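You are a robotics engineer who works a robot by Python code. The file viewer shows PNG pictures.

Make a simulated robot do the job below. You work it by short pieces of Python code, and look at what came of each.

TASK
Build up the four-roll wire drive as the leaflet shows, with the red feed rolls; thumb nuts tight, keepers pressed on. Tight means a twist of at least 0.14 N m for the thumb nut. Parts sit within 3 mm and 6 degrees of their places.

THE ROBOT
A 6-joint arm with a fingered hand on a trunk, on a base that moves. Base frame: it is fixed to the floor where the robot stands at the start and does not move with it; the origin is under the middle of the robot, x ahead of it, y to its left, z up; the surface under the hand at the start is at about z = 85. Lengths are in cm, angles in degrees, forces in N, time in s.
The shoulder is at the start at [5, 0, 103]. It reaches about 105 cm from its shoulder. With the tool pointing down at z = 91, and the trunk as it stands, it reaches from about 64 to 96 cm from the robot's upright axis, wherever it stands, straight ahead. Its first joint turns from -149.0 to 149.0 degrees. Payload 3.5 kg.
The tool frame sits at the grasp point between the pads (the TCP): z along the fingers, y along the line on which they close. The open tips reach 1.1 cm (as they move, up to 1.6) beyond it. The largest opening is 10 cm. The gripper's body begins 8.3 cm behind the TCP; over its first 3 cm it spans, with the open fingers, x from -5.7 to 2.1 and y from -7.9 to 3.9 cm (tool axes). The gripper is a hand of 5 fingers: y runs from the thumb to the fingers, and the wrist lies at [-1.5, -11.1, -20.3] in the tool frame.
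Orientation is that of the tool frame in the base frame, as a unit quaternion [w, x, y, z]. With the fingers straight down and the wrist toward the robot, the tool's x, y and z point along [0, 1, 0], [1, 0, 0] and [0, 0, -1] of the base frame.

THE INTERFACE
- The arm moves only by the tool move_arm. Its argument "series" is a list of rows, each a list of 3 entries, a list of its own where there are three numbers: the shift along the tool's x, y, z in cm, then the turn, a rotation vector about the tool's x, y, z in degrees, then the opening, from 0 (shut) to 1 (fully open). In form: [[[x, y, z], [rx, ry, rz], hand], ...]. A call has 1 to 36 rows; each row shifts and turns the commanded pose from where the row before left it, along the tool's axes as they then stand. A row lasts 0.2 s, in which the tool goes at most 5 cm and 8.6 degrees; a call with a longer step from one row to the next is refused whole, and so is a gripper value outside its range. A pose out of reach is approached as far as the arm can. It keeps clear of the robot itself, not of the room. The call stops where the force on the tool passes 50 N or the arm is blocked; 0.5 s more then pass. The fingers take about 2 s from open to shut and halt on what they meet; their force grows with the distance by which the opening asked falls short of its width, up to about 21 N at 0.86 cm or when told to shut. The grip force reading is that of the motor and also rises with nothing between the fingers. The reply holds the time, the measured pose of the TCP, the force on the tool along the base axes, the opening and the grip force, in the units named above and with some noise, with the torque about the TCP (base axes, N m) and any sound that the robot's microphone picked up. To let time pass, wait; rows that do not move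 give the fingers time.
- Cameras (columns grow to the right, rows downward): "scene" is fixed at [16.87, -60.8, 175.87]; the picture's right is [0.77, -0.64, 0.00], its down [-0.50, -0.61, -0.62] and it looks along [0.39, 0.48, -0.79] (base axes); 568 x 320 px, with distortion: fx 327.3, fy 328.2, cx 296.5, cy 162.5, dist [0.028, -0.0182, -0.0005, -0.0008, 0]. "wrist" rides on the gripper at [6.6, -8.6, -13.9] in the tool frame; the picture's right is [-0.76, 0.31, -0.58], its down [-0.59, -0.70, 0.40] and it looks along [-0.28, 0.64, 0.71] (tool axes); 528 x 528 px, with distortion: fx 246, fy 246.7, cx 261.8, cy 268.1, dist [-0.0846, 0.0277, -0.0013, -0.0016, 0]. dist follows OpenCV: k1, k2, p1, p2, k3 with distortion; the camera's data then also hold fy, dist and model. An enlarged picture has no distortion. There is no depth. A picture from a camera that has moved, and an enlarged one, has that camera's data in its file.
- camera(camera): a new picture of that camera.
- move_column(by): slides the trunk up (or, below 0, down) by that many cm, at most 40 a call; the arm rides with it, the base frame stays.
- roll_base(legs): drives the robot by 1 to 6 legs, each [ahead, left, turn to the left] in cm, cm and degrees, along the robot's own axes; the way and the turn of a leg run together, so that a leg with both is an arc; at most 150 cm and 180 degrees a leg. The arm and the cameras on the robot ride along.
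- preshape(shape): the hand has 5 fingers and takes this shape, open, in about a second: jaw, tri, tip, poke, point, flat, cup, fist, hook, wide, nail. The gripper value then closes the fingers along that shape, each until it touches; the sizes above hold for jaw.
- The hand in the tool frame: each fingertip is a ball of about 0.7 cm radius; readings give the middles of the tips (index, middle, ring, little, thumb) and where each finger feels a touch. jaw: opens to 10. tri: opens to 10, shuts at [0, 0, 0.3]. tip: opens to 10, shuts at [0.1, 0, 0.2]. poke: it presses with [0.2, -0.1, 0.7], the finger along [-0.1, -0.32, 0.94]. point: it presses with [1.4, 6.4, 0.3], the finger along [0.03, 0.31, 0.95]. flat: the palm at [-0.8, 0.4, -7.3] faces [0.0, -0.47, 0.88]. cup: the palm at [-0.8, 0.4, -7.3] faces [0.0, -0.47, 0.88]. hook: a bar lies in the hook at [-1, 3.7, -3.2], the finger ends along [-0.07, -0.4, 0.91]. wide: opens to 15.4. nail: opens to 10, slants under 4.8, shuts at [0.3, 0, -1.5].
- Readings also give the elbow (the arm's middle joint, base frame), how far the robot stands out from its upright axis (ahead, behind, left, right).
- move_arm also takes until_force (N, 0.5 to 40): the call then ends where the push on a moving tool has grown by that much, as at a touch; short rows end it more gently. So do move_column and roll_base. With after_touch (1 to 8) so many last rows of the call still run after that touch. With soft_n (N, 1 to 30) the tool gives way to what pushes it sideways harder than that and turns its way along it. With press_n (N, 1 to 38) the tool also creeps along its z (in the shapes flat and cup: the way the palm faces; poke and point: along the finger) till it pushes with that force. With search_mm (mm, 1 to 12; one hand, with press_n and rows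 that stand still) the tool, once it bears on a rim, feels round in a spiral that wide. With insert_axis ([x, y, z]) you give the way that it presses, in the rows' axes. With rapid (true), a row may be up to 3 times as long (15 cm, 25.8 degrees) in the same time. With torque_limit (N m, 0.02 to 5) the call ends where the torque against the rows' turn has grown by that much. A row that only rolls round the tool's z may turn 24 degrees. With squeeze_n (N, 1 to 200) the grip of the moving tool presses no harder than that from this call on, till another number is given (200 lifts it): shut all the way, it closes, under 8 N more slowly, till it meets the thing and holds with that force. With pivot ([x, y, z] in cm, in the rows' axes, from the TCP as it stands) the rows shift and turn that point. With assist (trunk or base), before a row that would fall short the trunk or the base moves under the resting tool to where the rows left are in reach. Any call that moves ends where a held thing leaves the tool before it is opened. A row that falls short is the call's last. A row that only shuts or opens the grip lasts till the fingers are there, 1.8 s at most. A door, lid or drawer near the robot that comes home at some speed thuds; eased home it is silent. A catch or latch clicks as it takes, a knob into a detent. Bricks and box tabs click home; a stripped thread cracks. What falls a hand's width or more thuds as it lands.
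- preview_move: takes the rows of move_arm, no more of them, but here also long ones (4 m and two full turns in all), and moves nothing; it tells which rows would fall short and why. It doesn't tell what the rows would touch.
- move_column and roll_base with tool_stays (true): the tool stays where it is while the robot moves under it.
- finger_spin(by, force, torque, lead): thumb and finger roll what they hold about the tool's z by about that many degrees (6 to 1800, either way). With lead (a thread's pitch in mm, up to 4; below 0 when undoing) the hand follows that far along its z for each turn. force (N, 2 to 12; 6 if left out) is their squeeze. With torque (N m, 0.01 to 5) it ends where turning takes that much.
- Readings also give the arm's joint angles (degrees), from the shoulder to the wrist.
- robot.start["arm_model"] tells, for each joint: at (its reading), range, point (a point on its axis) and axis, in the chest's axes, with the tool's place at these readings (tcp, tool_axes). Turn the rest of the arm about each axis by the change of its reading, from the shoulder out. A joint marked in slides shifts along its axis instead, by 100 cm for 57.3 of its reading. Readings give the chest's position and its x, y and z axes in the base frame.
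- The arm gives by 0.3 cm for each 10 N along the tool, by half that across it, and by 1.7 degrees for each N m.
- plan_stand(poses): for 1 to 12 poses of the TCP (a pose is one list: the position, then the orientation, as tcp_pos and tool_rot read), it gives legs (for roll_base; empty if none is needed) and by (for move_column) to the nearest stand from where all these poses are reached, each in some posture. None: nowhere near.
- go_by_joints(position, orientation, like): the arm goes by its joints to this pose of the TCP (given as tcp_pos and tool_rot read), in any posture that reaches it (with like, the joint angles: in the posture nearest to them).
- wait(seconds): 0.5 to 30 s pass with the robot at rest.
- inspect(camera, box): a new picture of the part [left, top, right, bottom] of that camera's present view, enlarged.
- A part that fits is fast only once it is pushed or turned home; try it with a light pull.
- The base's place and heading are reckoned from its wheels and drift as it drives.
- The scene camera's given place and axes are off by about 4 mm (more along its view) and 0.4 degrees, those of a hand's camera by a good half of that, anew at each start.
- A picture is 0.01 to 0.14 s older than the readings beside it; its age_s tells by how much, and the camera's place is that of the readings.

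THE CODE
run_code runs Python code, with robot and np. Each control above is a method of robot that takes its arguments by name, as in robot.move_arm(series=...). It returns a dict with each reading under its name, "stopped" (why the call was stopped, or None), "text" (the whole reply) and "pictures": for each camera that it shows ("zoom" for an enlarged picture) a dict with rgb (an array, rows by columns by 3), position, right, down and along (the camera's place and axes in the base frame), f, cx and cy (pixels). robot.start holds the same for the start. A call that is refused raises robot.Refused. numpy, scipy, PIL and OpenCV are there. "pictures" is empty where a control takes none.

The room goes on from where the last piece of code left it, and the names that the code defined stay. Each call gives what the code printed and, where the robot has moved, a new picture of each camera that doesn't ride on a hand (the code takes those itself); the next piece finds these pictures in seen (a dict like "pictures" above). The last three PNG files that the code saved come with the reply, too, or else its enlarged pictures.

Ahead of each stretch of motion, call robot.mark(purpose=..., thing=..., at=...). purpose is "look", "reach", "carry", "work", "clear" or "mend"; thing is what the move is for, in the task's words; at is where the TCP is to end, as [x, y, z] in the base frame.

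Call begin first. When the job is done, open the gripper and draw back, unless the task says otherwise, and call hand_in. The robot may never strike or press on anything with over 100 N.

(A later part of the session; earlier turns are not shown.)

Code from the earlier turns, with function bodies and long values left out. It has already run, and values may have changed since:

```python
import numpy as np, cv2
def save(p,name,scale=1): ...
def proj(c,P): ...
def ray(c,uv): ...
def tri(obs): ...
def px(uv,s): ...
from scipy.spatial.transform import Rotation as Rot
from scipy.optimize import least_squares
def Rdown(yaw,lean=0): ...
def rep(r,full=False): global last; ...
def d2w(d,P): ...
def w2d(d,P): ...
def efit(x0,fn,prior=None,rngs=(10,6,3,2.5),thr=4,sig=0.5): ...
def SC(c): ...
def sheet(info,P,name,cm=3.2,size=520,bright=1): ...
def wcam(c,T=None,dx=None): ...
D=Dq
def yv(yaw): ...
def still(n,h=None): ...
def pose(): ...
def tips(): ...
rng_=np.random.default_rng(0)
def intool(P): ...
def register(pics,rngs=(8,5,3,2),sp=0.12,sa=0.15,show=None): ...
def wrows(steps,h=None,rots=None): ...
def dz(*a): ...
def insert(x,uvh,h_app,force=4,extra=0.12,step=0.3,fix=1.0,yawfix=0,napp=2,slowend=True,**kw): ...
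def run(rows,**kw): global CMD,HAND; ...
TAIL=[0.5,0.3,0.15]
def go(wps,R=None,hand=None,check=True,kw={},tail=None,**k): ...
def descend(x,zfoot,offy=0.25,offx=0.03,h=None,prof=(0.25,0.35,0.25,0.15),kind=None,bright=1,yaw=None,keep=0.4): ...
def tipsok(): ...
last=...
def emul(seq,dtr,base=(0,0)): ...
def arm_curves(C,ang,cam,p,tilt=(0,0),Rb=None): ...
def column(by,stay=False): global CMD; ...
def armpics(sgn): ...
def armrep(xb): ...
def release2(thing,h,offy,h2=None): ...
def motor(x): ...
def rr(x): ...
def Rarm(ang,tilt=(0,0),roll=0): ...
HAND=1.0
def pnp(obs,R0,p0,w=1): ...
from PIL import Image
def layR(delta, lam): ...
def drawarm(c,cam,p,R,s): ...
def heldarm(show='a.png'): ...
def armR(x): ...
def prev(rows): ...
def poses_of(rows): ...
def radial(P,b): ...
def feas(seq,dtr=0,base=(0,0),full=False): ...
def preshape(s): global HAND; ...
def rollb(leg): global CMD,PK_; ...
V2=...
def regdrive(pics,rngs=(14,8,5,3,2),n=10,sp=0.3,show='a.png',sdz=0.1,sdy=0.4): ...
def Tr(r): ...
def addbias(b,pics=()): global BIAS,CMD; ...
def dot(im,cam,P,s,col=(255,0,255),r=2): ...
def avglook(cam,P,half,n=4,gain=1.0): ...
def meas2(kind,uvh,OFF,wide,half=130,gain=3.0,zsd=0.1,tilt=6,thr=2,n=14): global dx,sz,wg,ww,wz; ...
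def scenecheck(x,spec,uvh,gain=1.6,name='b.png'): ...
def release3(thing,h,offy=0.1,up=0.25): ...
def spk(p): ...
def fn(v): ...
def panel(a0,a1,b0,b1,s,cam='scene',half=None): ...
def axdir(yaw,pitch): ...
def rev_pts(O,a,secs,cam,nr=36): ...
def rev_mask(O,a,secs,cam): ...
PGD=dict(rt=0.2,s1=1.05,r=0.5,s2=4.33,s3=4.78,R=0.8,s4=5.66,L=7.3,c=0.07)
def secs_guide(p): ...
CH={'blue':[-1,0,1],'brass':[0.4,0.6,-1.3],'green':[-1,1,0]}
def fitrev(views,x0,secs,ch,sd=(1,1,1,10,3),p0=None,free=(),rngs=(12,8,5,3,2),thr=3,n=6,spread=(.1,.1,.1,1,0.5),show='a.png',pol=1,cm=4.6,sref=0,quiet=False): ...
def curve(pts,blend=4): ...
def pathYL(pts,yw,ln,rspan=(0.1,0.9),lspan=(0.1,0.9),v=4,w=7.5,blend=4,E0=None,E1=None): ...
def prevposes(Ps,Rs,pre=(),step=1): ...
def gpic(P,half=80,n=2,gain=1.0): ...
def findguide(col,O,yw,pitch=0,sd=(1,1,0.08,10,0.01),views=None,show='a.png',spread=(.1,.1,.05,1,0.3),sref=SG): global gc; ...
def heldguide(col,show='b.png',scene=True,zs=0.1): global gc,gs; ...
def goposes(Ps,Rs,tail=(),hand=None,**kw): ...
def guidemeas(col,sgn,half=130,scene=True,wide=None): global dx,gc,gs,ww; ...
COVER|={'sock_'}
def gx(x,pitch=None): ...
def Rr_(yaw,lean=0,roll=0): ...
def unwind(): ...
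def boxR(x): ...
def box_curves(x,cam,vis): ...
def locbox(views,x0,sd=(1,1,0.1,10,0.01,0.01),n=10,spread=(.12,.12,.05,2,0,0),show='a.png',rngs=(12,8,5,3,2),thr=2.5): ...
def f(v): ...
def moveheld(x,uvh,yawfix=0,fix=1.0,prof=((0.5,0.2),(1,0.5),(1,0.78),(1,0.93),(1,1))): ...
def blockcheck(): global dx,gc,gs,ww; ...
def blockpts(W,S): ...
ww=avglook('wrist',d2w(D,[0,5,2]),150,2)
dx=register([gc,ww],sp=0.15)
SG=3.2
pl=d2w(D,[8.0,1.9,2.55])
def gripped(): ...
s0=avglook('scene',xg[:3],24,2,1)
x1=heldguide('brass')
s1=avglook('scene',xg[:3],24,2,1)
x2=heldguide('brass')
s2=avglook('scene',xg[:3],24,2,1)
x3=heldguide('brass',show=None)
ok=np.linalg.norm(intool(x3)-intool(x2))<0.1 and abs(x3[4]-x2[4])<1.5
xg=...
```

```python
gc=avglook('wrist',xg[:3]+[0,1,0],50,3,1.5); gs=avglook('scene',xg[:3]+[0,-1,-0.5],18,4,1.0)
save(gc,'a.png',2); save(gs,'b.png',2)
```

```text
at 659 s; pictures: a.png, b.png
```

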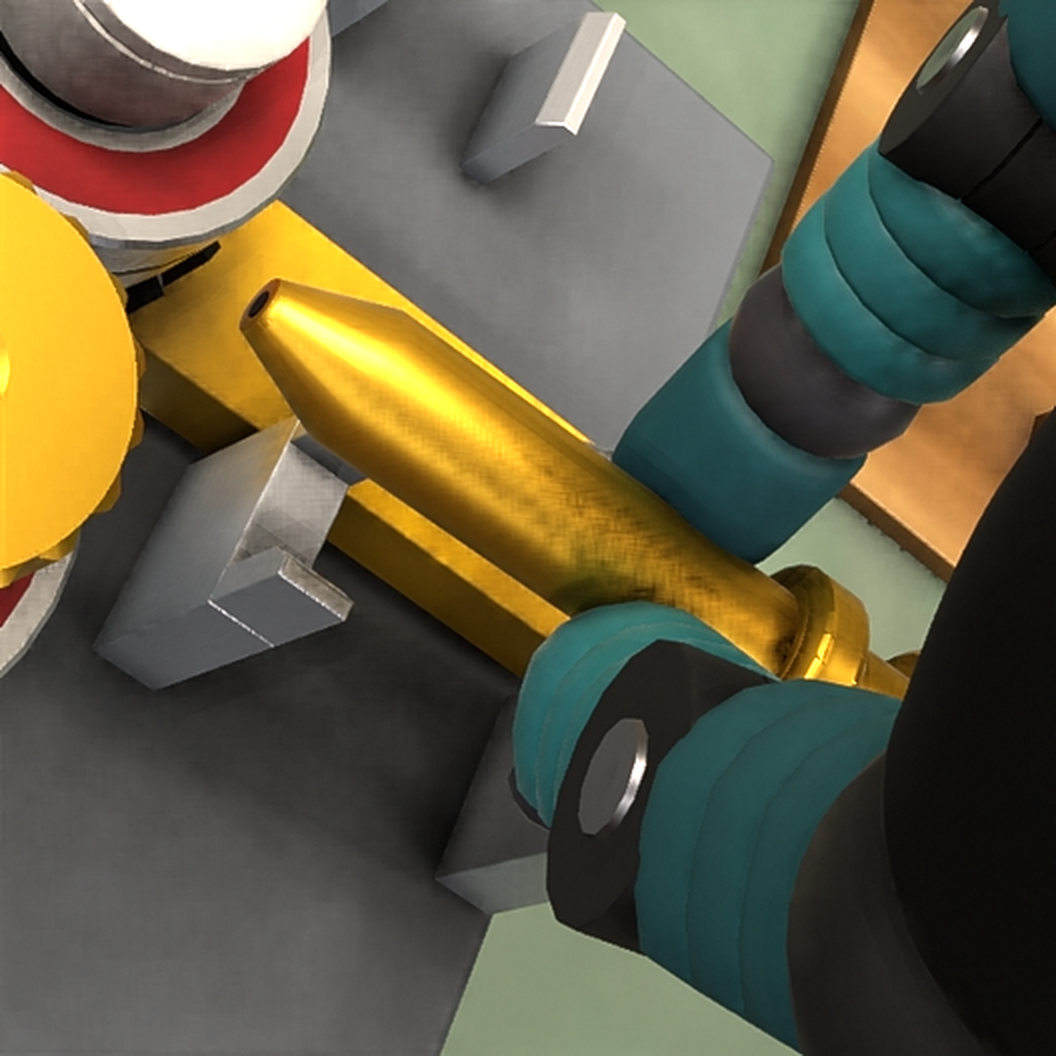

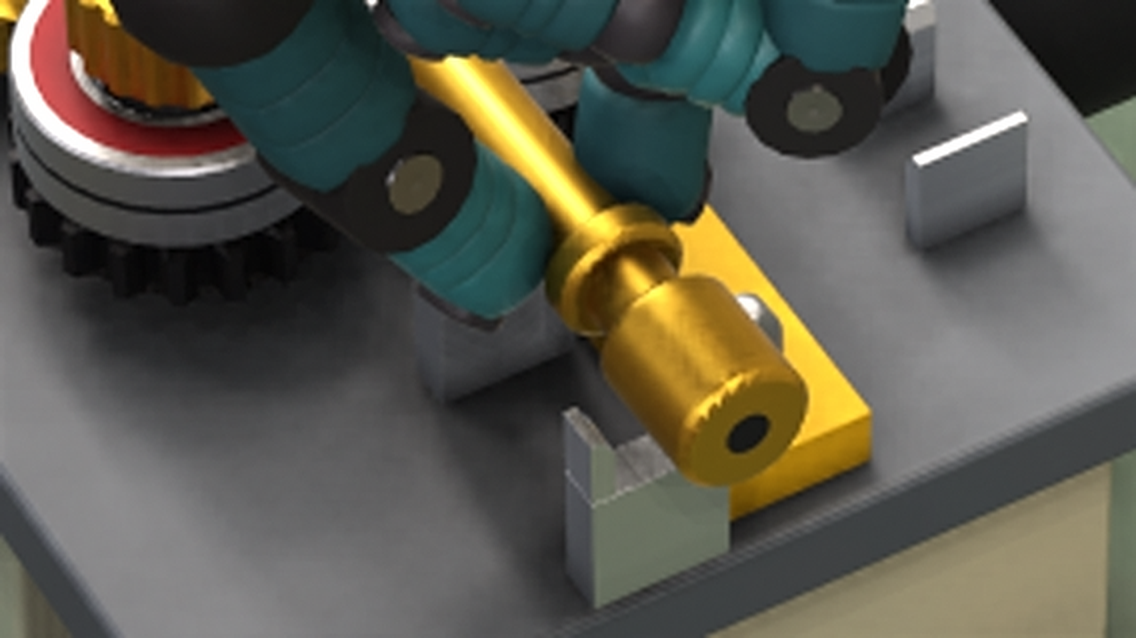

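```python
def guidepts(pts,tangs,x0):
    def f(x):
        a=axdir(x[3],x[4]); O=x[:3]-a*SG; o=[(proj(c,O+a*s)-px(uv,2))*w for c,s,uv,w in pts]
        for c,r,uv in tangs:
            d=ray(c,px(uv,2)); n=np.cross(a,d); n/=np.linalg.norm(n); o.append([(abs((O-np.array(c['position']))@n)-r)*40])
        return np.concatenate(o)
    s=least_squares(f,x0); x=s.x; a=axdir(x[3],x[4]); print(s.fun.round(1))
    print('inner fork pt',w2d(D,x[:3]+a*(1.8-SG)),'groove',w2d(D,x[:3]+a*(5.2-SG)),'dir',x[3:5],'in tool',intool(x)); return x
cw=wcam(gc,dx=dx); cs=SC(gs)
xg=guidepts([(cw,0,(259,304),1),(cs,7.3,(748,434),1),(cs,4.55,(616,268),0.6)],[(cw,.49,(365,477)),(cw,.49,(570,615)),(cw,.49,(700,525)),(cw,.49,(770,578)),(cs,.49,(520,88)),(cs,.49,(570,150))],xg)
im=np.ascontiguousarray(cv2.resize(np.asarray(gs['rgb']).astype(np.uint8),None,fx=2,fy=2,interpolation=cv2.INTER_CUBIC))
a=axdir(xg[3],xg[4]); P,T_2,K=rev_pts(xg[:3]-a*SG,a,secs_guide(PGD),cs); keep,_=rev_mask(xg[:3]-a*SG,a,secs_guide(PGD),cs); dot(im,cs,P[keep],2,(0,255,0),1)
dot(im,cs,d2w(D,[[10.3,1.03,0],[10.3,2.77,0],[10.3,1.03,1.745],[9.7,1.03,1.745],[9.7,1.03,0]]),2,(255,0,255),3); Image.fromarray(im).save('a.png')
```

```text
[-0.1  0.4  0.3 -0.2 -1.1  0.   0.4 -0.5  1.1  0.7 -1.3 -1.7]
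inner fork pt [6.63 1.82 4.05] groove [10.02  1.92  4.07] dir [-98.44   0.31] in tool [ 0.42 -0.09  0.15]
at 659 s; pictures: a.png
```

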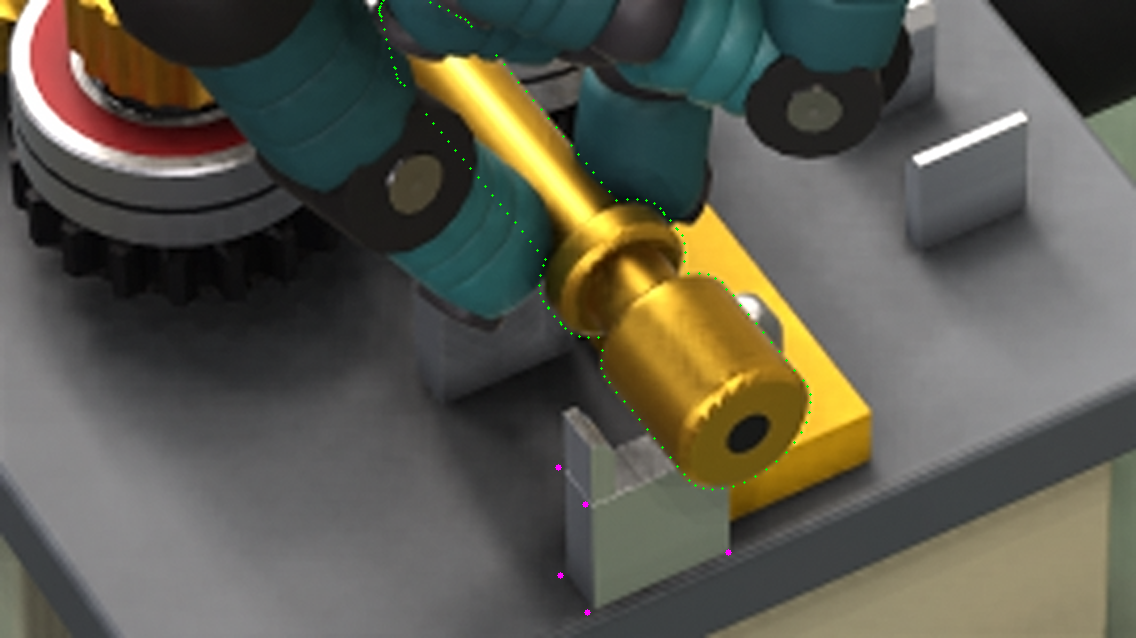

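```python
OFF=intool(xg); AIN=Tr(last)[:3,:3].T@axdir(xg[3],xg[4])
insert(gx(xg),[8.0,1.9,2.245],3.5,force=3,yawfix=D['yaw']-90-xg[3],napp=2,step=0.2,extra=0.2)
def guideview(gain=1.5):
    global gc,gs,ww,dx
    T=Tr(last); Og=(T@np.r_[OFF,1])[:3]
    gc=avglook('wrist',Og+[0,1,0],50,2,gain); gs=avglook('scene',Og+[0,-1,-0.5],18,3); ww=avglook('wrist',d2w(D,[4,5,2]),170,2); dx=register([gc,ww],sp=0.15)
    O=d2w(D,[4.8,1.9,2.245]); a=axdir(D['yaw']-90,0)
    for c,cc,nm in ((gc,wcam(gc,dx=dx),'a.png'),(gs,SC(gs),'b.png')):
        im=np.ascontiguousarray(cv2.resize(np.asarray(c['rgb']).astype(np.uint8),None,fx=2,fy=2,interpolation=cv2.INTER_CUBIC))
        P,_,K=rev_pts(O,a,secs_guide(PGD),cc); keep,_=rev_mask(O,a,secs_guide(PGD),cc); dot(im,cc,P[keep],2,(0,255,0),1); Image.fromarray(im).save(nm)
guideview()
```

```text
t662.0 tcp [61.59 -2.95 96.51] yaw -13.2 z_ax [-0.02, -0.103, -0.994] F [ 0.1 -0.5  0.4] w 0.92 gf 12.1 stop: stopped in row 11: the force on the tool changed by as much as was asked; the commanded pose now lies on the row's line, as far along as the tool got
   > touch: [[0.08, 0.52, 0.13], -, -, -, [0.03, -0.34, 0.15]]
   > joints allow a turn about the tool's z of: [90.0, -160.0]
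   > stopped in row 11: the force on the tool changed by as much as was asked; the commanded pose now lies on the row's line, as far along as the tool got
   read-cmd [0.11 0.05 0.21] [-0.06  0.16 -0.25]
tips [0.23, 0.95, 0.22] [-0.76, -1.5, -4.94] [0.09, -0.88, 0.14]
foot now about h=2.30 (seat 2.25)
reg [ 0.09  0.08  0.07 -0.03 -0.12  0.14] 109 105 med 0.22
at 662 s; pictures: scene, a.png, b.png
```

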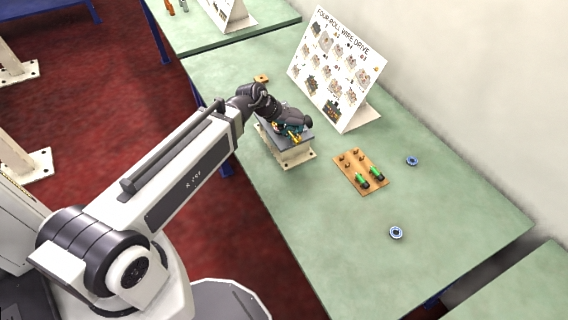

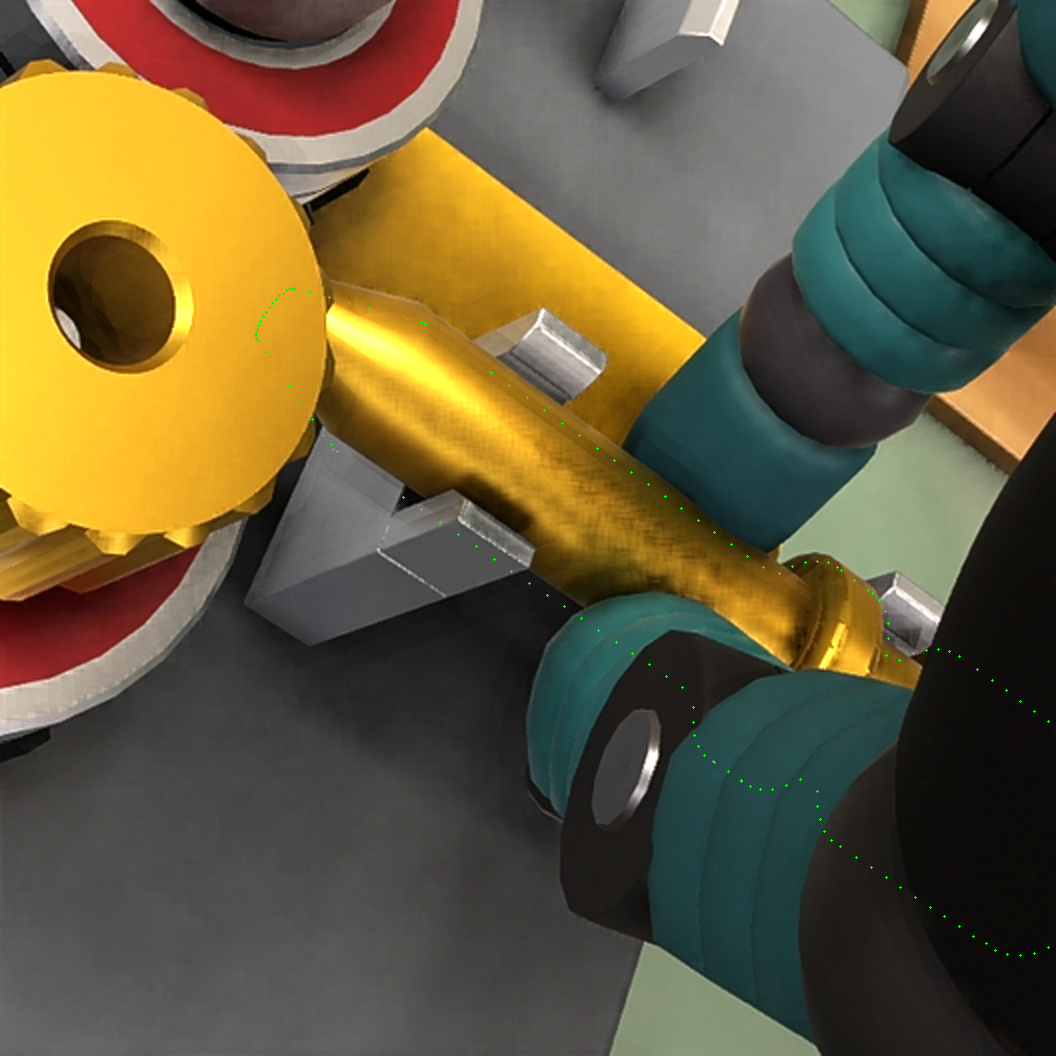

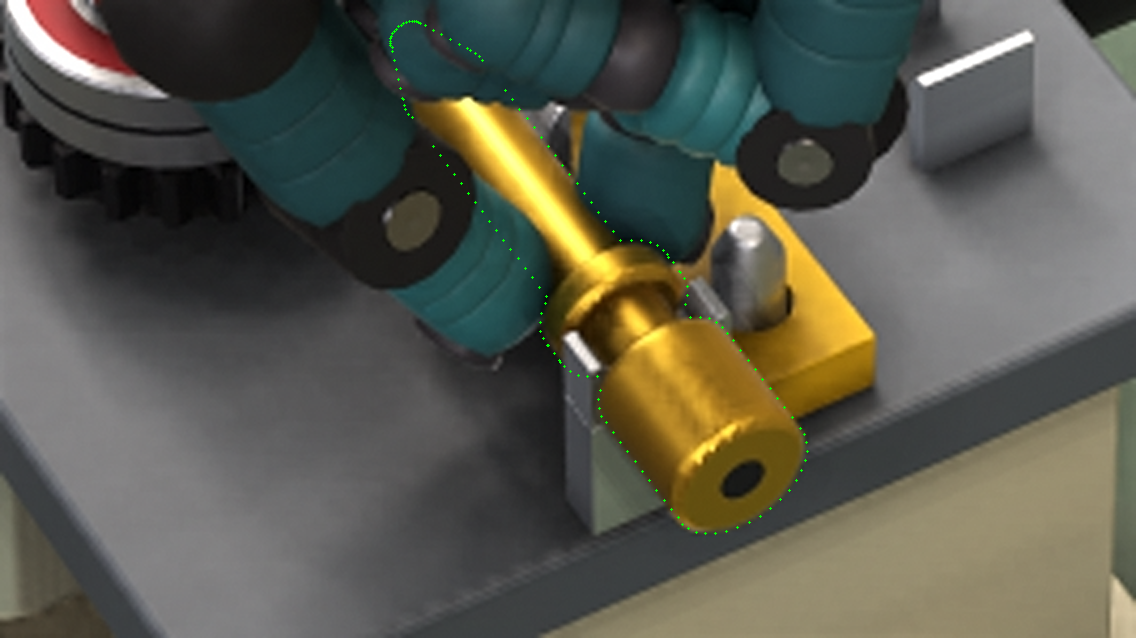

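```python
robot.mark(purpose='clear',thing='brass guide',at=(pose()[0]+[0,0,4]).tolist())
run(still(1,0.135)+[[[0,-0.1,-0.2],[0,0,0],0.135]]); tips()
guideview(); COVER.add('guideR')
PU=dict(rn=0.35,s1=0.8,r=0.8,s2=4.8,R=1.1,L=6.5)
def secs_unit(p): return [(0.05,p['rn'],p['s1'],p['rn'],4),(p['s1']+0.08,p['r'],p['s2'],p['r'],24),(p['s2']+0.08,p['R'],p['L']-0.1,p['R'],9)]
g=V2['units']; cg2=wcam(g); gs2=avglook('scene',np.array([76,-28,87.5]),28,4); save(gs2,'c.png',2)
```

```text
t663.3 tcp [61.6  -2.94 96.6 ] yaw -13.2 z_ax [-0.02, -0.103, -0.994] F [ 0.9  0.3 -0.1] w 1.05 gf 0.0 stop: None
   > joints allow a turn about the tool's z of: [90.0, -160.0]
   read-cmd [ 0.18 -0.   -0.11] [-0.05  0.13 -0.2 ]
tips [0.13, 1.21, 0.29] [-0.76, -1.5, -4.94] [0.03, -1.2, 0.22]
reg [ 0.11  0.05 -0.01 -0.04 -0.13  0.14] 108 108 med 0.22
at 663 s; pictures: scene, a.png, b.png, c.png
```

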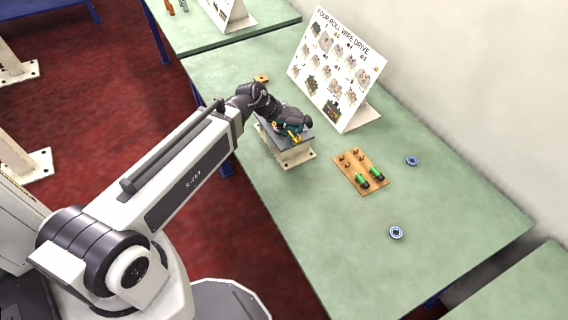

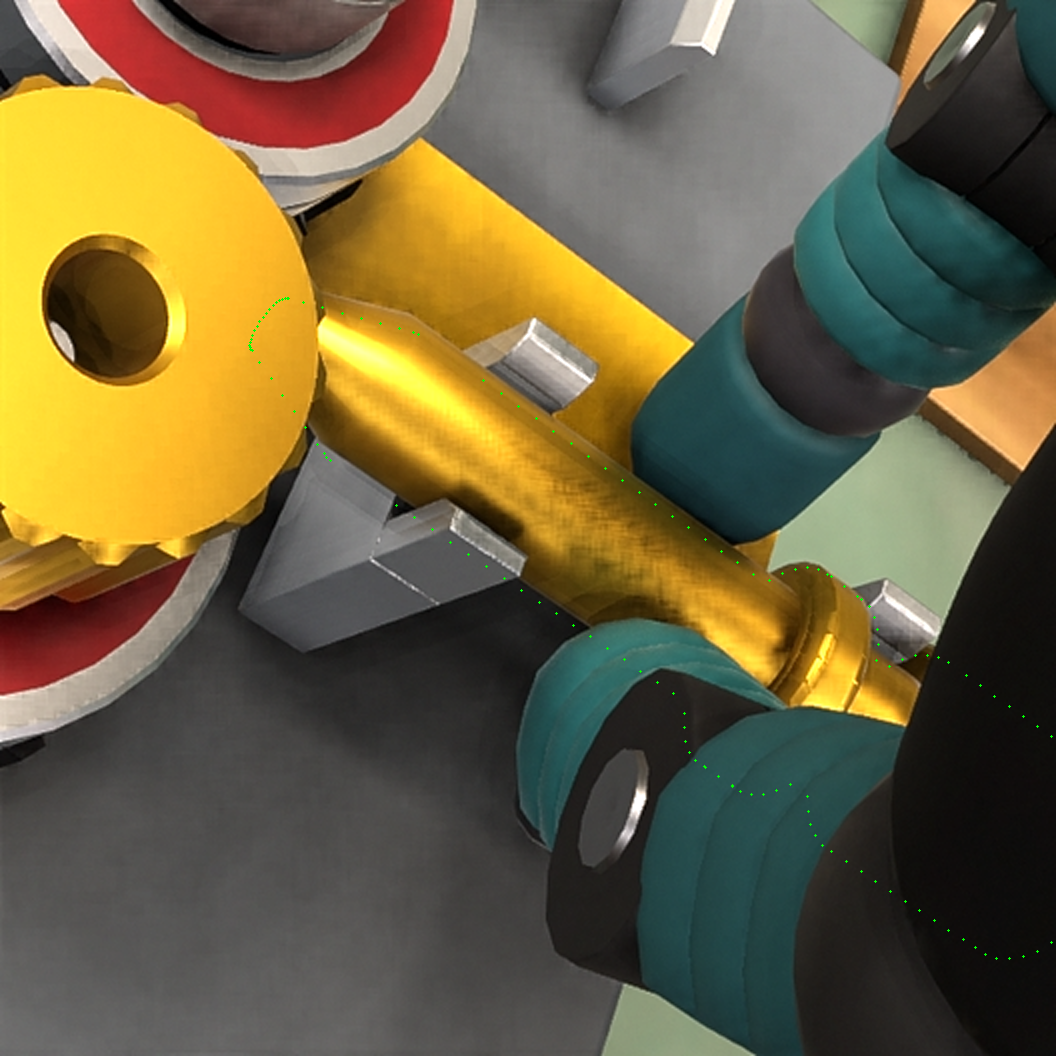

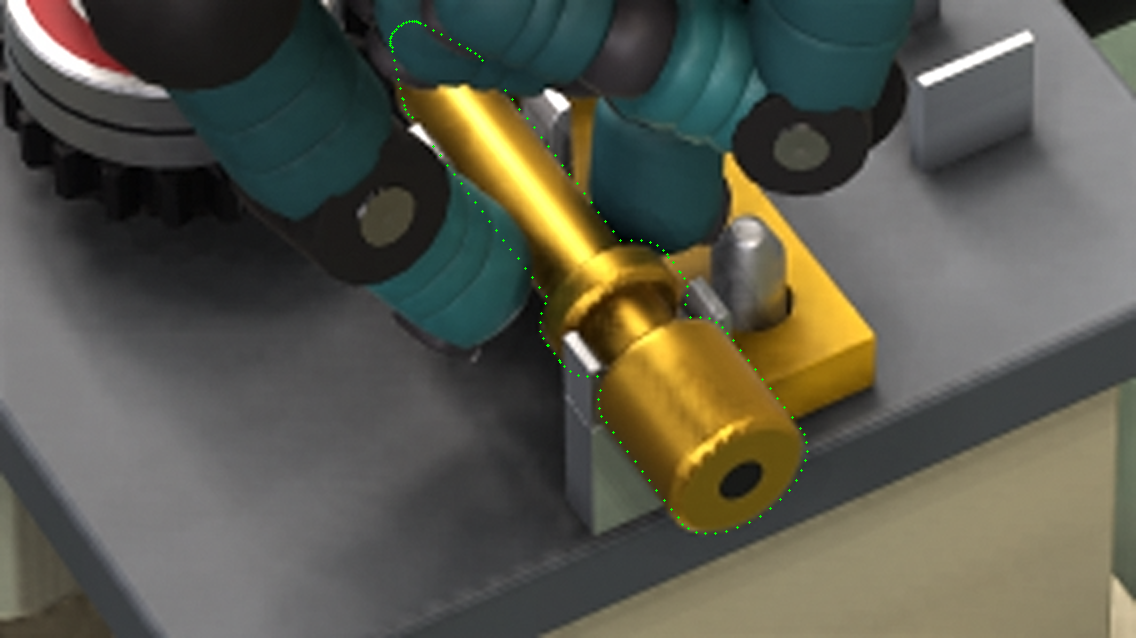

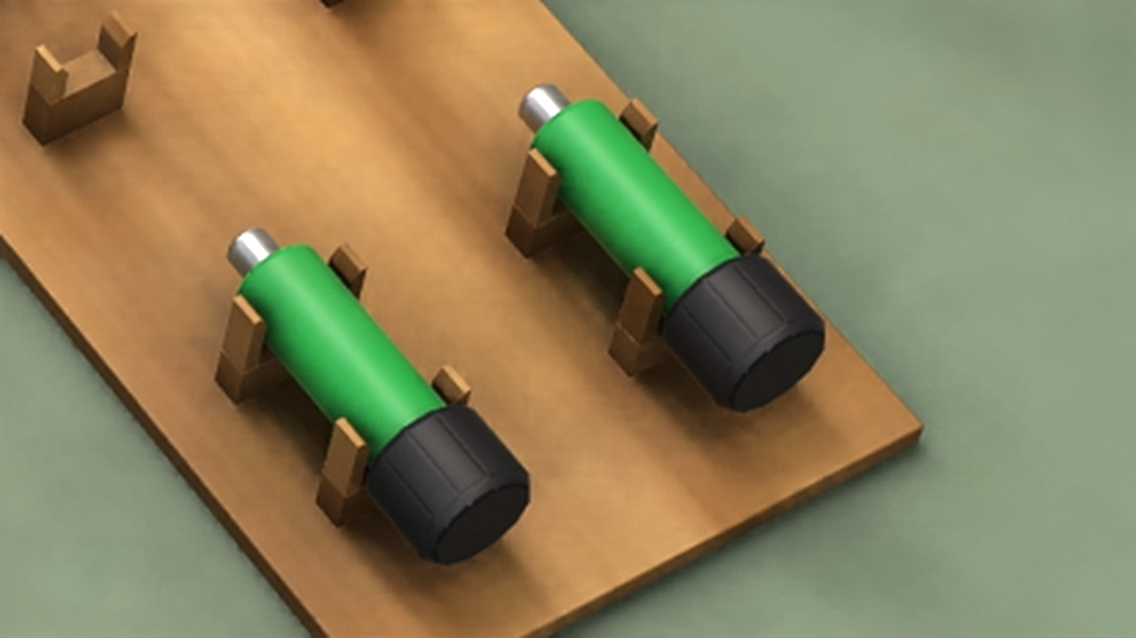

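```python
SU=5.3
def fitunit(views,x0,sd=(1,1,1,10,3),free=(),n=6,spread=(.1,.1,.1,1,0.5),show='a.png',rngs=(12,8,5,3,2),use=(0,1,2)):
    x0=np.r_[x0[:5],[PU[k] for k in free]]; sdv=np.r_[sd,[0.15]*len(free)]; best=None
    chs={0:([-1,0,1.3],1,3),1:(CH['green'],1,3),2:([1.2,0.6,-0.6],-1,2)}
    def unpack(x):
        p=dict(PU); p.update(zip(free,x[5:])); a=axdir(x[3],x[4]); return x[:3]-a*SU,a,secs_unit(p)
    for s in np.vstack([np.zeros(5),rng_.normal(size=(n,5))*spread]):
        x=x0+np.r_[s,np.zeros(len(free))]
        try:
            for rg in (rngs[:2],rngs[2:]):
                ms=[rev_mask(*unpack(x),cc) for c,cc in views]
                def fn(x):
                    o=[]
                    for (c,cc),(keep,sg) in zip(views,ms):
                        P,T,K=rev_pts(*unpack(x),cc)
                        for k in use:
                            m=keep&(K==k)
                            if m.sum(): o.append((c,cc,P[m],(T*sg[:,None])[m],np.full(m.sum(),chs[k][1]),chs[k][0],min(1,c['f']/1200) if 'T' in c else 0.5))
                    return o
                x,info=efit(x,fn,lambda x:(x-x0)/sdv,rg,2.5)
        except Exception as e: err=e; continue
        sc=info['inl']-20*info['med']
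        if best is None or sc>best[0]: best=(sc,x,info)
    if best is None: raise err
    _,x,info=best; print(x[:5].round(2),{k:round(float(v),2) for k,v in zip(free,x[5:])},info['n'],info['inl'],'med %.2f'%info['med'],'sd',info['sd'][:5].round(2))
    O,a,_=unpack(x); im=sheet(info,O+a*3.2,show,4.4,520,1.3); return x,im
cs=SC(gs2)
n1,e=tri([(cs,px((248,247),2)),(cg2,px((134,100),1.5))]); print(n1,e)
u0=np.r_[n1+axdir(-100,0)*SU,-100,0]
xU1,im1=fitunit([(g,cg2),(gs2,cs)],u0,sd=(1,1,1,10,0.01),show=None)
xU1,im2=fitunit([(gs2,cs)],xU1,sd=(1,1,0.01,10,0.01),free=('rn','s1','r','s2','R','L'),show=None); PU.update(zip(('rn','s1','r','s2','R','L'),xU1[5:]))
xU2,im3=fitunit([(gs2,cs)],np.r_[xU1[:3]+yv(-10)*6,-100,0],sd=(1,1,0.01,10,0.01),show=None)
Image.fromarray(np.vstack([im1,np.hstack([im2,im3])])).save('a.png')
a=axdir(xU1[3],0); O=xU1[:3]-a*SU
for nm,uv in dict(f1a=(240,297),f1b=(262,325),f2a=(338,420),f2b=(362,450)).items():
    d=ray(cs,px(uv,2)); nl=np.cross([0,0,1],a); o=np.array(cs['position']); k=((O-o)@nl-1.0)/(d@nl); P=o+d*k; print(nm,'s=%.2f top=%.2f'%((P-O)@a,P[2]-O[2]))
```

```text
[ 72.57 -23.23  86.97] [np.float64(0.06), np.float64(0.06)]
[  71.58  -28.38   87.16 -100.68    0.  ] {} 179 172 med 0.34 sd [0.   0.   0.01 0.06 0.01]
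[ 71.63 -28.42  87.16 -99.92   0.  ] {'rn': 0.37, 's1': 0.76, 'r': 0.79, 's2': 4.63, 'R': 1.07, 'L': 6.51} 123 122 med 0.23 sd [0.01 0.01 0.01 0.09 0.01]
[  77.57  -29.45   87.16 -100.14    0.  ] {} 121 121 med 0.26 sd [0.01 0.01 0.01 0.09 0.01]
f1a s=1.15 top=0.50
f1b s=1.77 top=0.46
f2a s=3.86 top=0.36
f2b s=4.51 top=0.33
at 663 s; pictures: a.png
```

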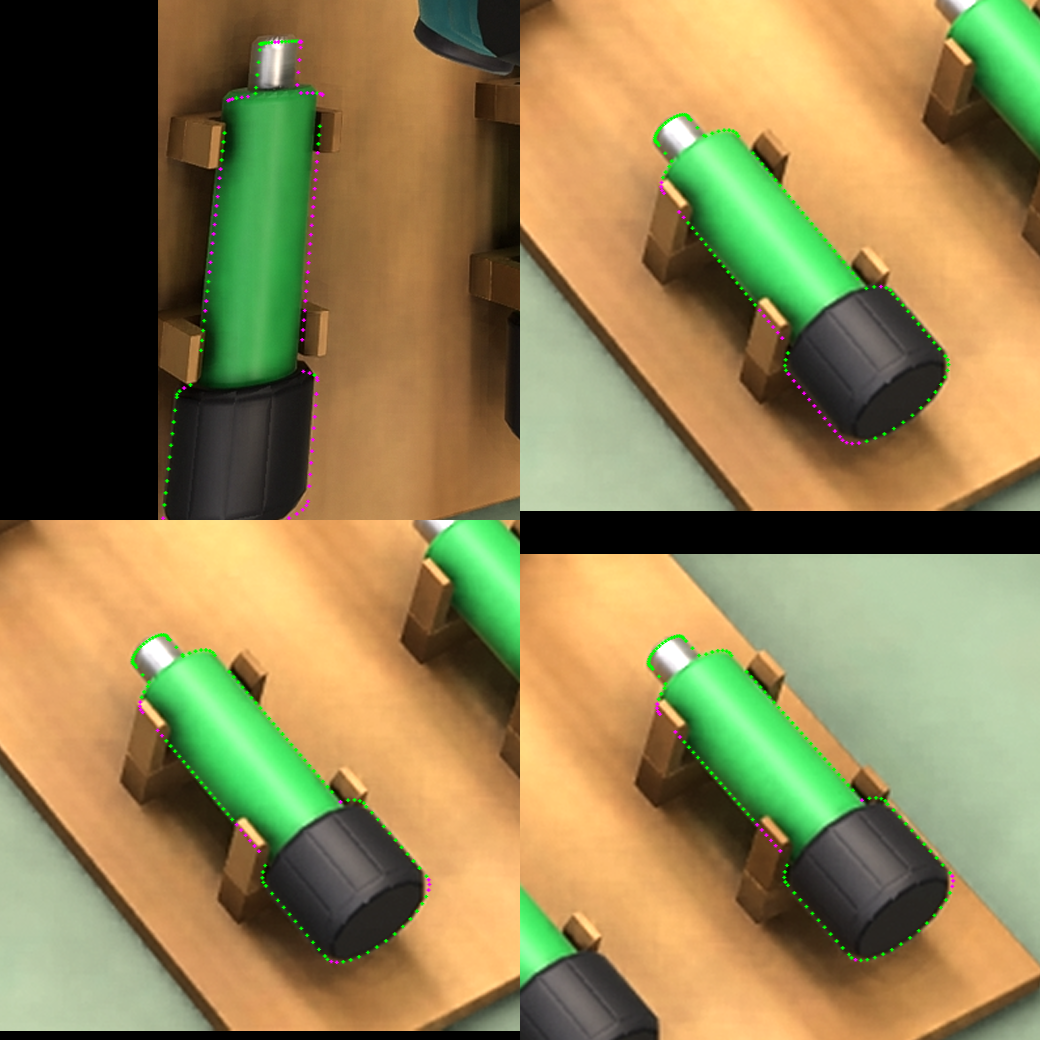

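```python
def gounit(xU,via):
    pk=xU[:3]+[0,0,0.3]+axdir(-100,0)*(-0.1)-yv(-10)*0.05
    robot.mark(purpose='reach',thing='pressure unit',at=pk.tolist()); t=pk+[0,0,2.5]
    go(via+[t+[0,0,6],t+[0,0,2.5],t],Rdown(-10),hand=0.37,blend=3.5,rspan=(0.12,0.85),hspan=(0.15,0.6),tail=TAIL); tips()
    return unitviews(xU,sd=(1,1,0.3,10,0.01))
def unitviews(x0,sd,scene=True,reg=None,half=95,show='a.png',spread=(.1,.1,.1,1,0.5)):
    global gc,gs,ww,dx
    a=axdir(x0[3],x0[4]); gc=avglook('wrist',x0[:3]-a*2.3,half,2,1.3); gs=avglook('scene',x0[:3]-a*1.5,22,3); dx=None
    if reg is not None: ww=avglook('wrist',d2w(D,reg),170,2); dx=register([gc,ww],sp=0.15,show='c.png')
    x,im=fitunit([(gc,wcam(gc,dx=dx))]+([(gs,SC(gs))] if scene else []),x0,sd=sd,show=show,spread=spread); print('s=5.3 in tool',intool(x)); return x
p0=pose()[0]
xu=gounit(xU1,[p0+[0,0,4],[67,-17,99]])
xw,_=fitunit([(gc,wcam(gc))],xu,sd=(1,1,0.3,10,0.01),show='b.png'); print(intool(xw))
```

```text
t666.2 tcp [ 71.57 -28.16  89.96] yaw -10.1 z_ax [-0.002, -0.001, -1.0] F [ 0.2  0.2 -0.2] w 3.7 gf 0.1 stop: None
   > joints allow a turn about the tool's z of: [150.0, -150.0]
   read-cmd [ 0.11 -0.04  0.  ] [-0.07  0.09 -0.07]
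tips [-0.05, 2.54, 0.43] [-0.94, -1.23, -3.2] [-0.05, -2.55, 0.32]
[  71.57  -28.45   87.29 -101.1     0.  ] {} 143 143 med 0.33 sd [0.01 0.   0.01 0.08 0.01]
s=5.3 in tool [-0.11 -0.12  2.67]
[  71.5   -28.44   87.52 -100.2     0.  ] {} 105 105 med 0.27 sd [0.02 0.01 0.04 0.1  0.01]
[-0.12 -0.19  2.44]
at 666 s; pictures: scene, a.png, b.png
```

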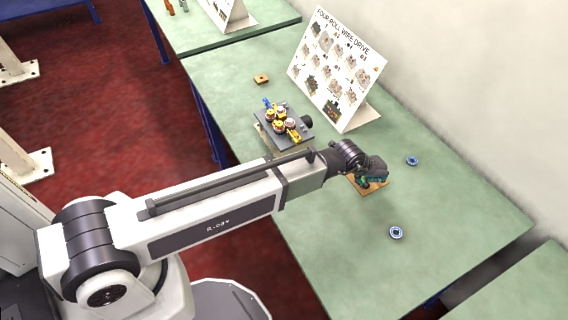

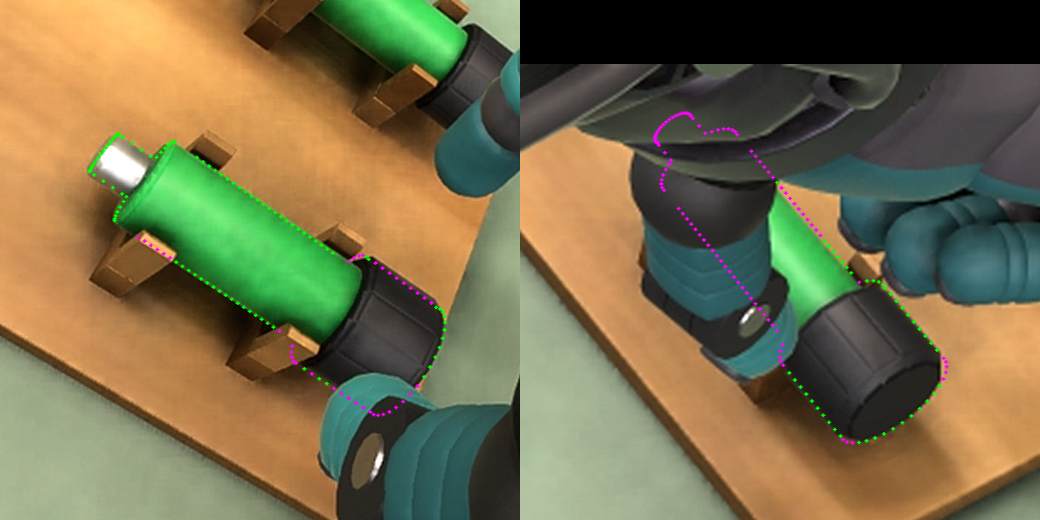

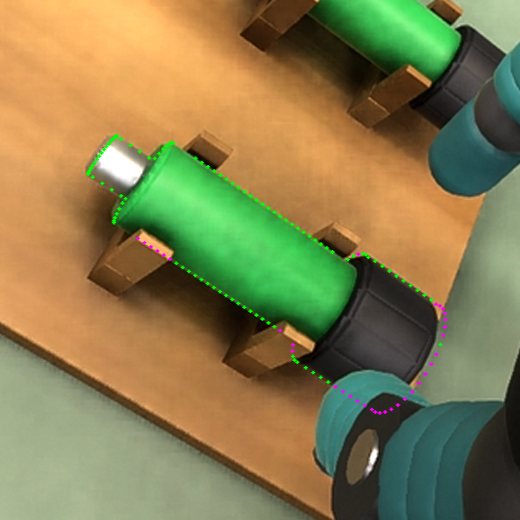

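```python
print(pose(), HAND)
```

```text
(array([ 71.62, -28.32,  89.96]), array([[ 0.17,  0.98, -0.  ],
       [ 0.98, -0.17, -0.  ],
       [-0.  , -0.  , -1.  ]])) 0.37
at 666 s; pictures: none, as the robot has not moved
```

```python
print(xu,xw,xU2)
x=unitviews(xu,sd=(1,1,0.15,10,0.01))
c=robot.camera(camera='wrist')['pictures']['wrist']
from PIL import Image
Image.fromarray(c['rgb']).resize((1056,1056)).save('b.png')
```

```text
[  71.57  -28.45   87.29 -101.1     0.  ] [  71.5   -28.44   87.52 -100.2     0.  ] [  77.57  -29.45   87.16 -100.14    0.  ]
[  71.59  -28.46   87.27 -100.96    0.  ] {} 154 154 med 0.33 sd [0.01 0.   0.01 0.07 0.01]
s=5.3 in tool [-0.12 -0.1   2.69]
at 666 s; pictures: a.png, b.png
```

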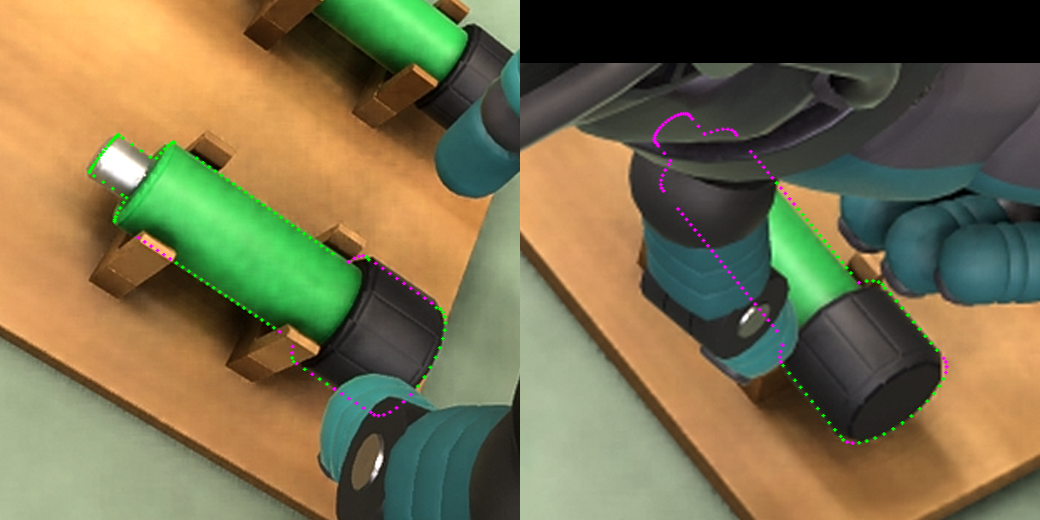

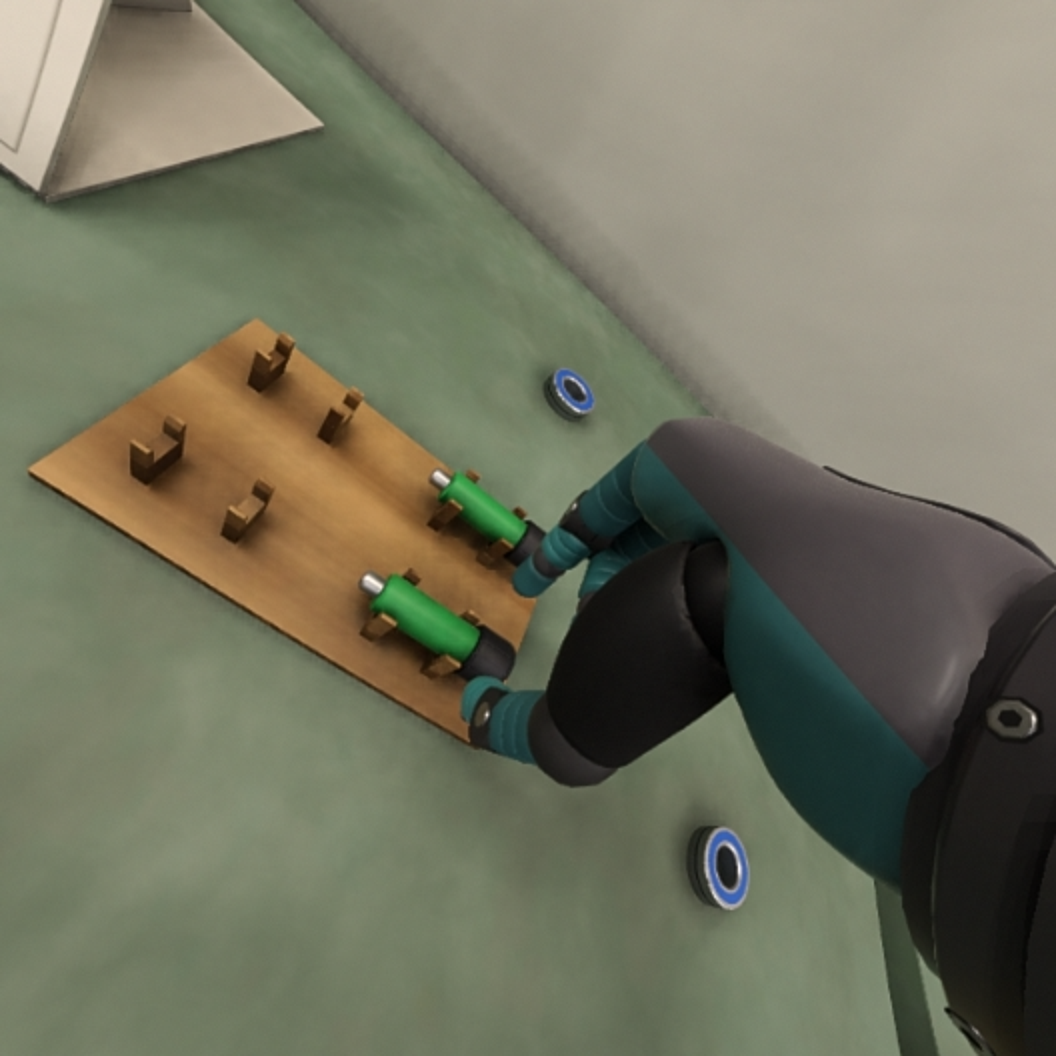

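```python
tips()
xg=np.r_[71.55,-28.45,87.36,-100.5,0]
robot.mark(purpose='reach',thing='pressure unit',at=(xg[:3]+[0,0,0.25]).tolist())
descend(xg,0.25,offy=0.02,offx=-0.02)
x=unitviews(xg,sd=(1,1,0.2,10,0.01))
print(last['force'] if 'force' in last else last.keys())
```

```text
tips [-0.05, 2.54, 0.43] [-0.94, -1.23, -3.2] [-0.05, -2.55, 0.32]
t667.3 tcp [ 71.36 -28.31  87.55] yaw -10.1 z_ax [-0.002, -0.001, -1.0] F [ 0.1 -0.1 -0.3] w 3.7 gf 0.0 stop: None
   > joints allow a turn about the tool's z of: [150.0, -160.0]
   read-cmd [ 0.   -0.09 -0.06] [-0.07  0.09 -0.07]
part in tool [0.06 0.04 0.19]
[ 71.63 -28.42  87.14 -99.92  -0.  ] {} 146 144 med 0.33 sd [0.01 0.   0.01 0.07 0.01]
s=5.3 in tool [0.11 0.11 0.41]
[0.1, -0.1, -0.3]
at 667 s; pictures: scene, a.png
```

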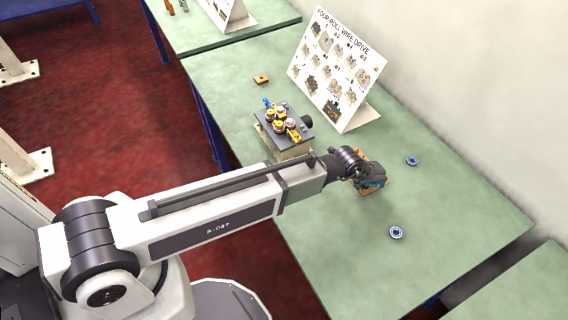

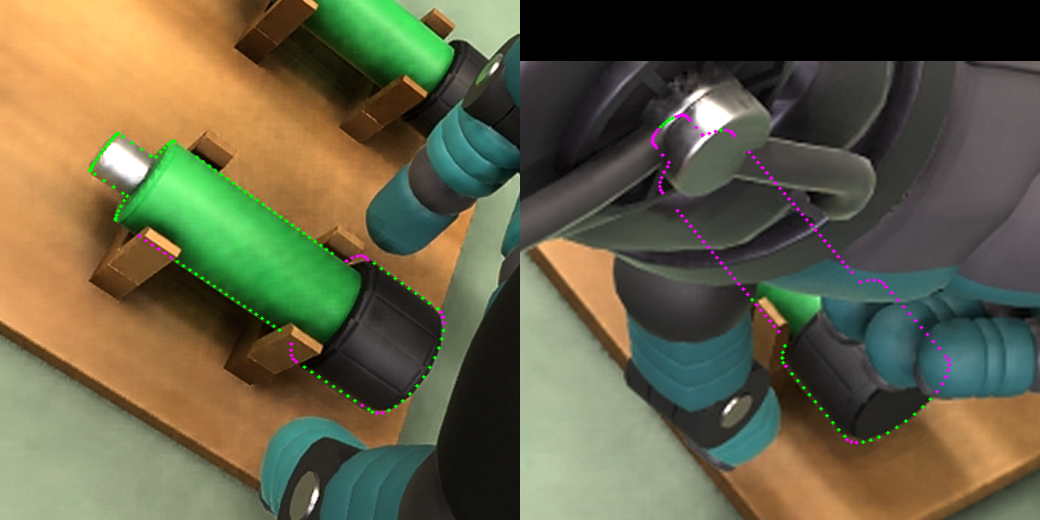

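```python
xw_=unitviews(xg,sd=(1,1,0.5,10,0.01),scene=False)
r=run([[[0.0,0.04,0.1],[0,0,0],0.3],[[0,0,0],[0,0,0],0.0]],squeeze_n=12); tips()
r=robot.wait(seconds=0.6); rep(r); tips(); print(gripped(), last['touch'], last['torque'] if 'torque' in last else '')
x=unitviews(xg,sd=(1,1,0.2,10,2))
```

```text
[  71.6   -28.41   87.17 -100.06   -0.  ] {} 115 113 med 0.27 sd [0.01 0.01 0.02 0.09 0.01]
s=5.3 in tool [0.11 0.09 0.38]
t669.7 tcp [ 71.48 -28.31  87.5 ] yaw -10.1 z_ax [0.0, 0.0, -1.0] F [ 2.3 -1.   0.9] w 1.5 gf 12.5 stop: None
   > touch: [[0.07, 0.92, 0.3], -, -, -, [0.06, -1.19, 0.19]]
   > joints allow a turn about the tool's z of: [150.0, -160.0]
   read-cmd [ 0.08 -0.06  0.01] [ 0.01 -0.01 -0.06]
tips [0.16, 1.36, 0.28] [-0.97, -1.3, -3.61] [0.04, -1.78, 0.35]
t670.3 tcp [ 71.47 -28.31  87.51] yaw -10.1 z_ax [0.0, 0.0, -1.0] F [ 2.1 -0.9 -0.3] w 1.49 gf 11.9 stop: None
   > mean force: [1.43, -0.4, -0.2]
   > touch: [[0.18, 0.96, 0.32], -, -, -, [-0.02, -1.13, 0.24]]
tips [0.16, 1.36, 0.28] [-0.8, -1.61, -4.43] [0.01, -1.71, 0.31]
True [[0.18, 0.96, 0.32], None, None, None, [-0.02, -1.13, 0.24]] 
[  71.48  -28.39   87.39 -101.65    2.69] {} 137 135 med 0.29 sd [0.01 0.   0.01 0.23 0.33]
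s=5.3 in tool [ 0.08 -0.15  0.12]
at 670 s; pictures: scene, a.png
```

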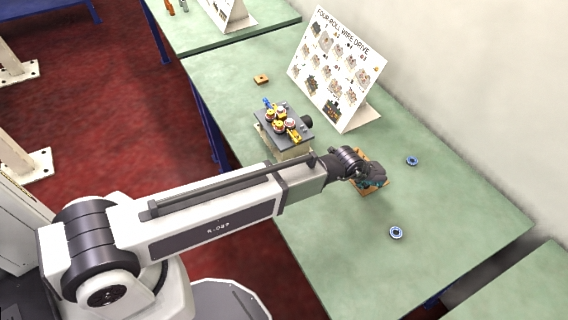

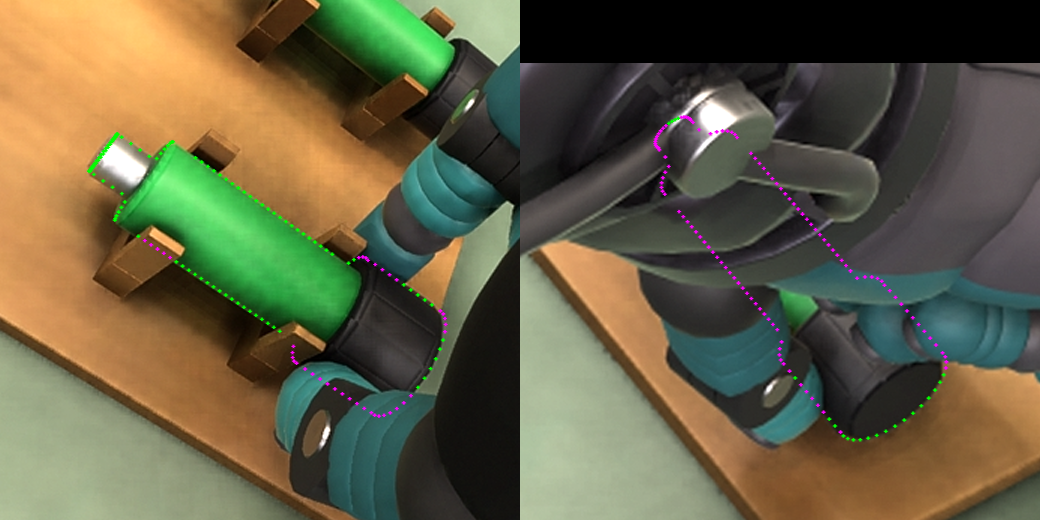

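```python
robot.mark(purpose='carry',thing='pressure unit',at=d2w(D,[-6.4,10.1,1.05]).tolist())
r=run(wrows([[0.03,0,0.2],[0.02,0,0.4],[0,0,0.6],[0,0,0.7],[0,0,0.5]])); tips(); print(gripped())
xh=np.r_[(Tr(last)@np.r_[0.08,-0.15,0.18,1])[:3],-101.6,3]
x=unitviews(xh,sd=(0.5,0.5,0.3,10,10),spread=(.1,.1,.1,2,4))
```

```text
t671.7 tcp [ 71.31 -28.39  89.9 ] yaw -10.1 z_ax [-0.002, -0.001, -1.0] F [-0.1 -0.6 -0.3] w 1.47 gf 11.7 stop: None
   > touch: [[0.08, 0.86, 0.2], -, -, -, [-0.02, -1.33, 0.19]]
   > joints allow a turn about the tool's z of: [150.0, -150.0]
   read-cmd [-0.14 -0.14  0.01] [-0.07  0.08 -0.06]
tips [0.1, 1.3, 0.35] [-0.85, -1.45, -4.89] [-0.01, -1.78, 0.33]
True
[ 71.27 -28.41  89.83 -99.53   2.72] {} 135 126 med 0.26 sd [0.01 0.   0.02 0.27 0.45]
s=5.3 in tool [ 0.13 -0.21  0.07]
at 672 s; pictures: scene, a.png
```

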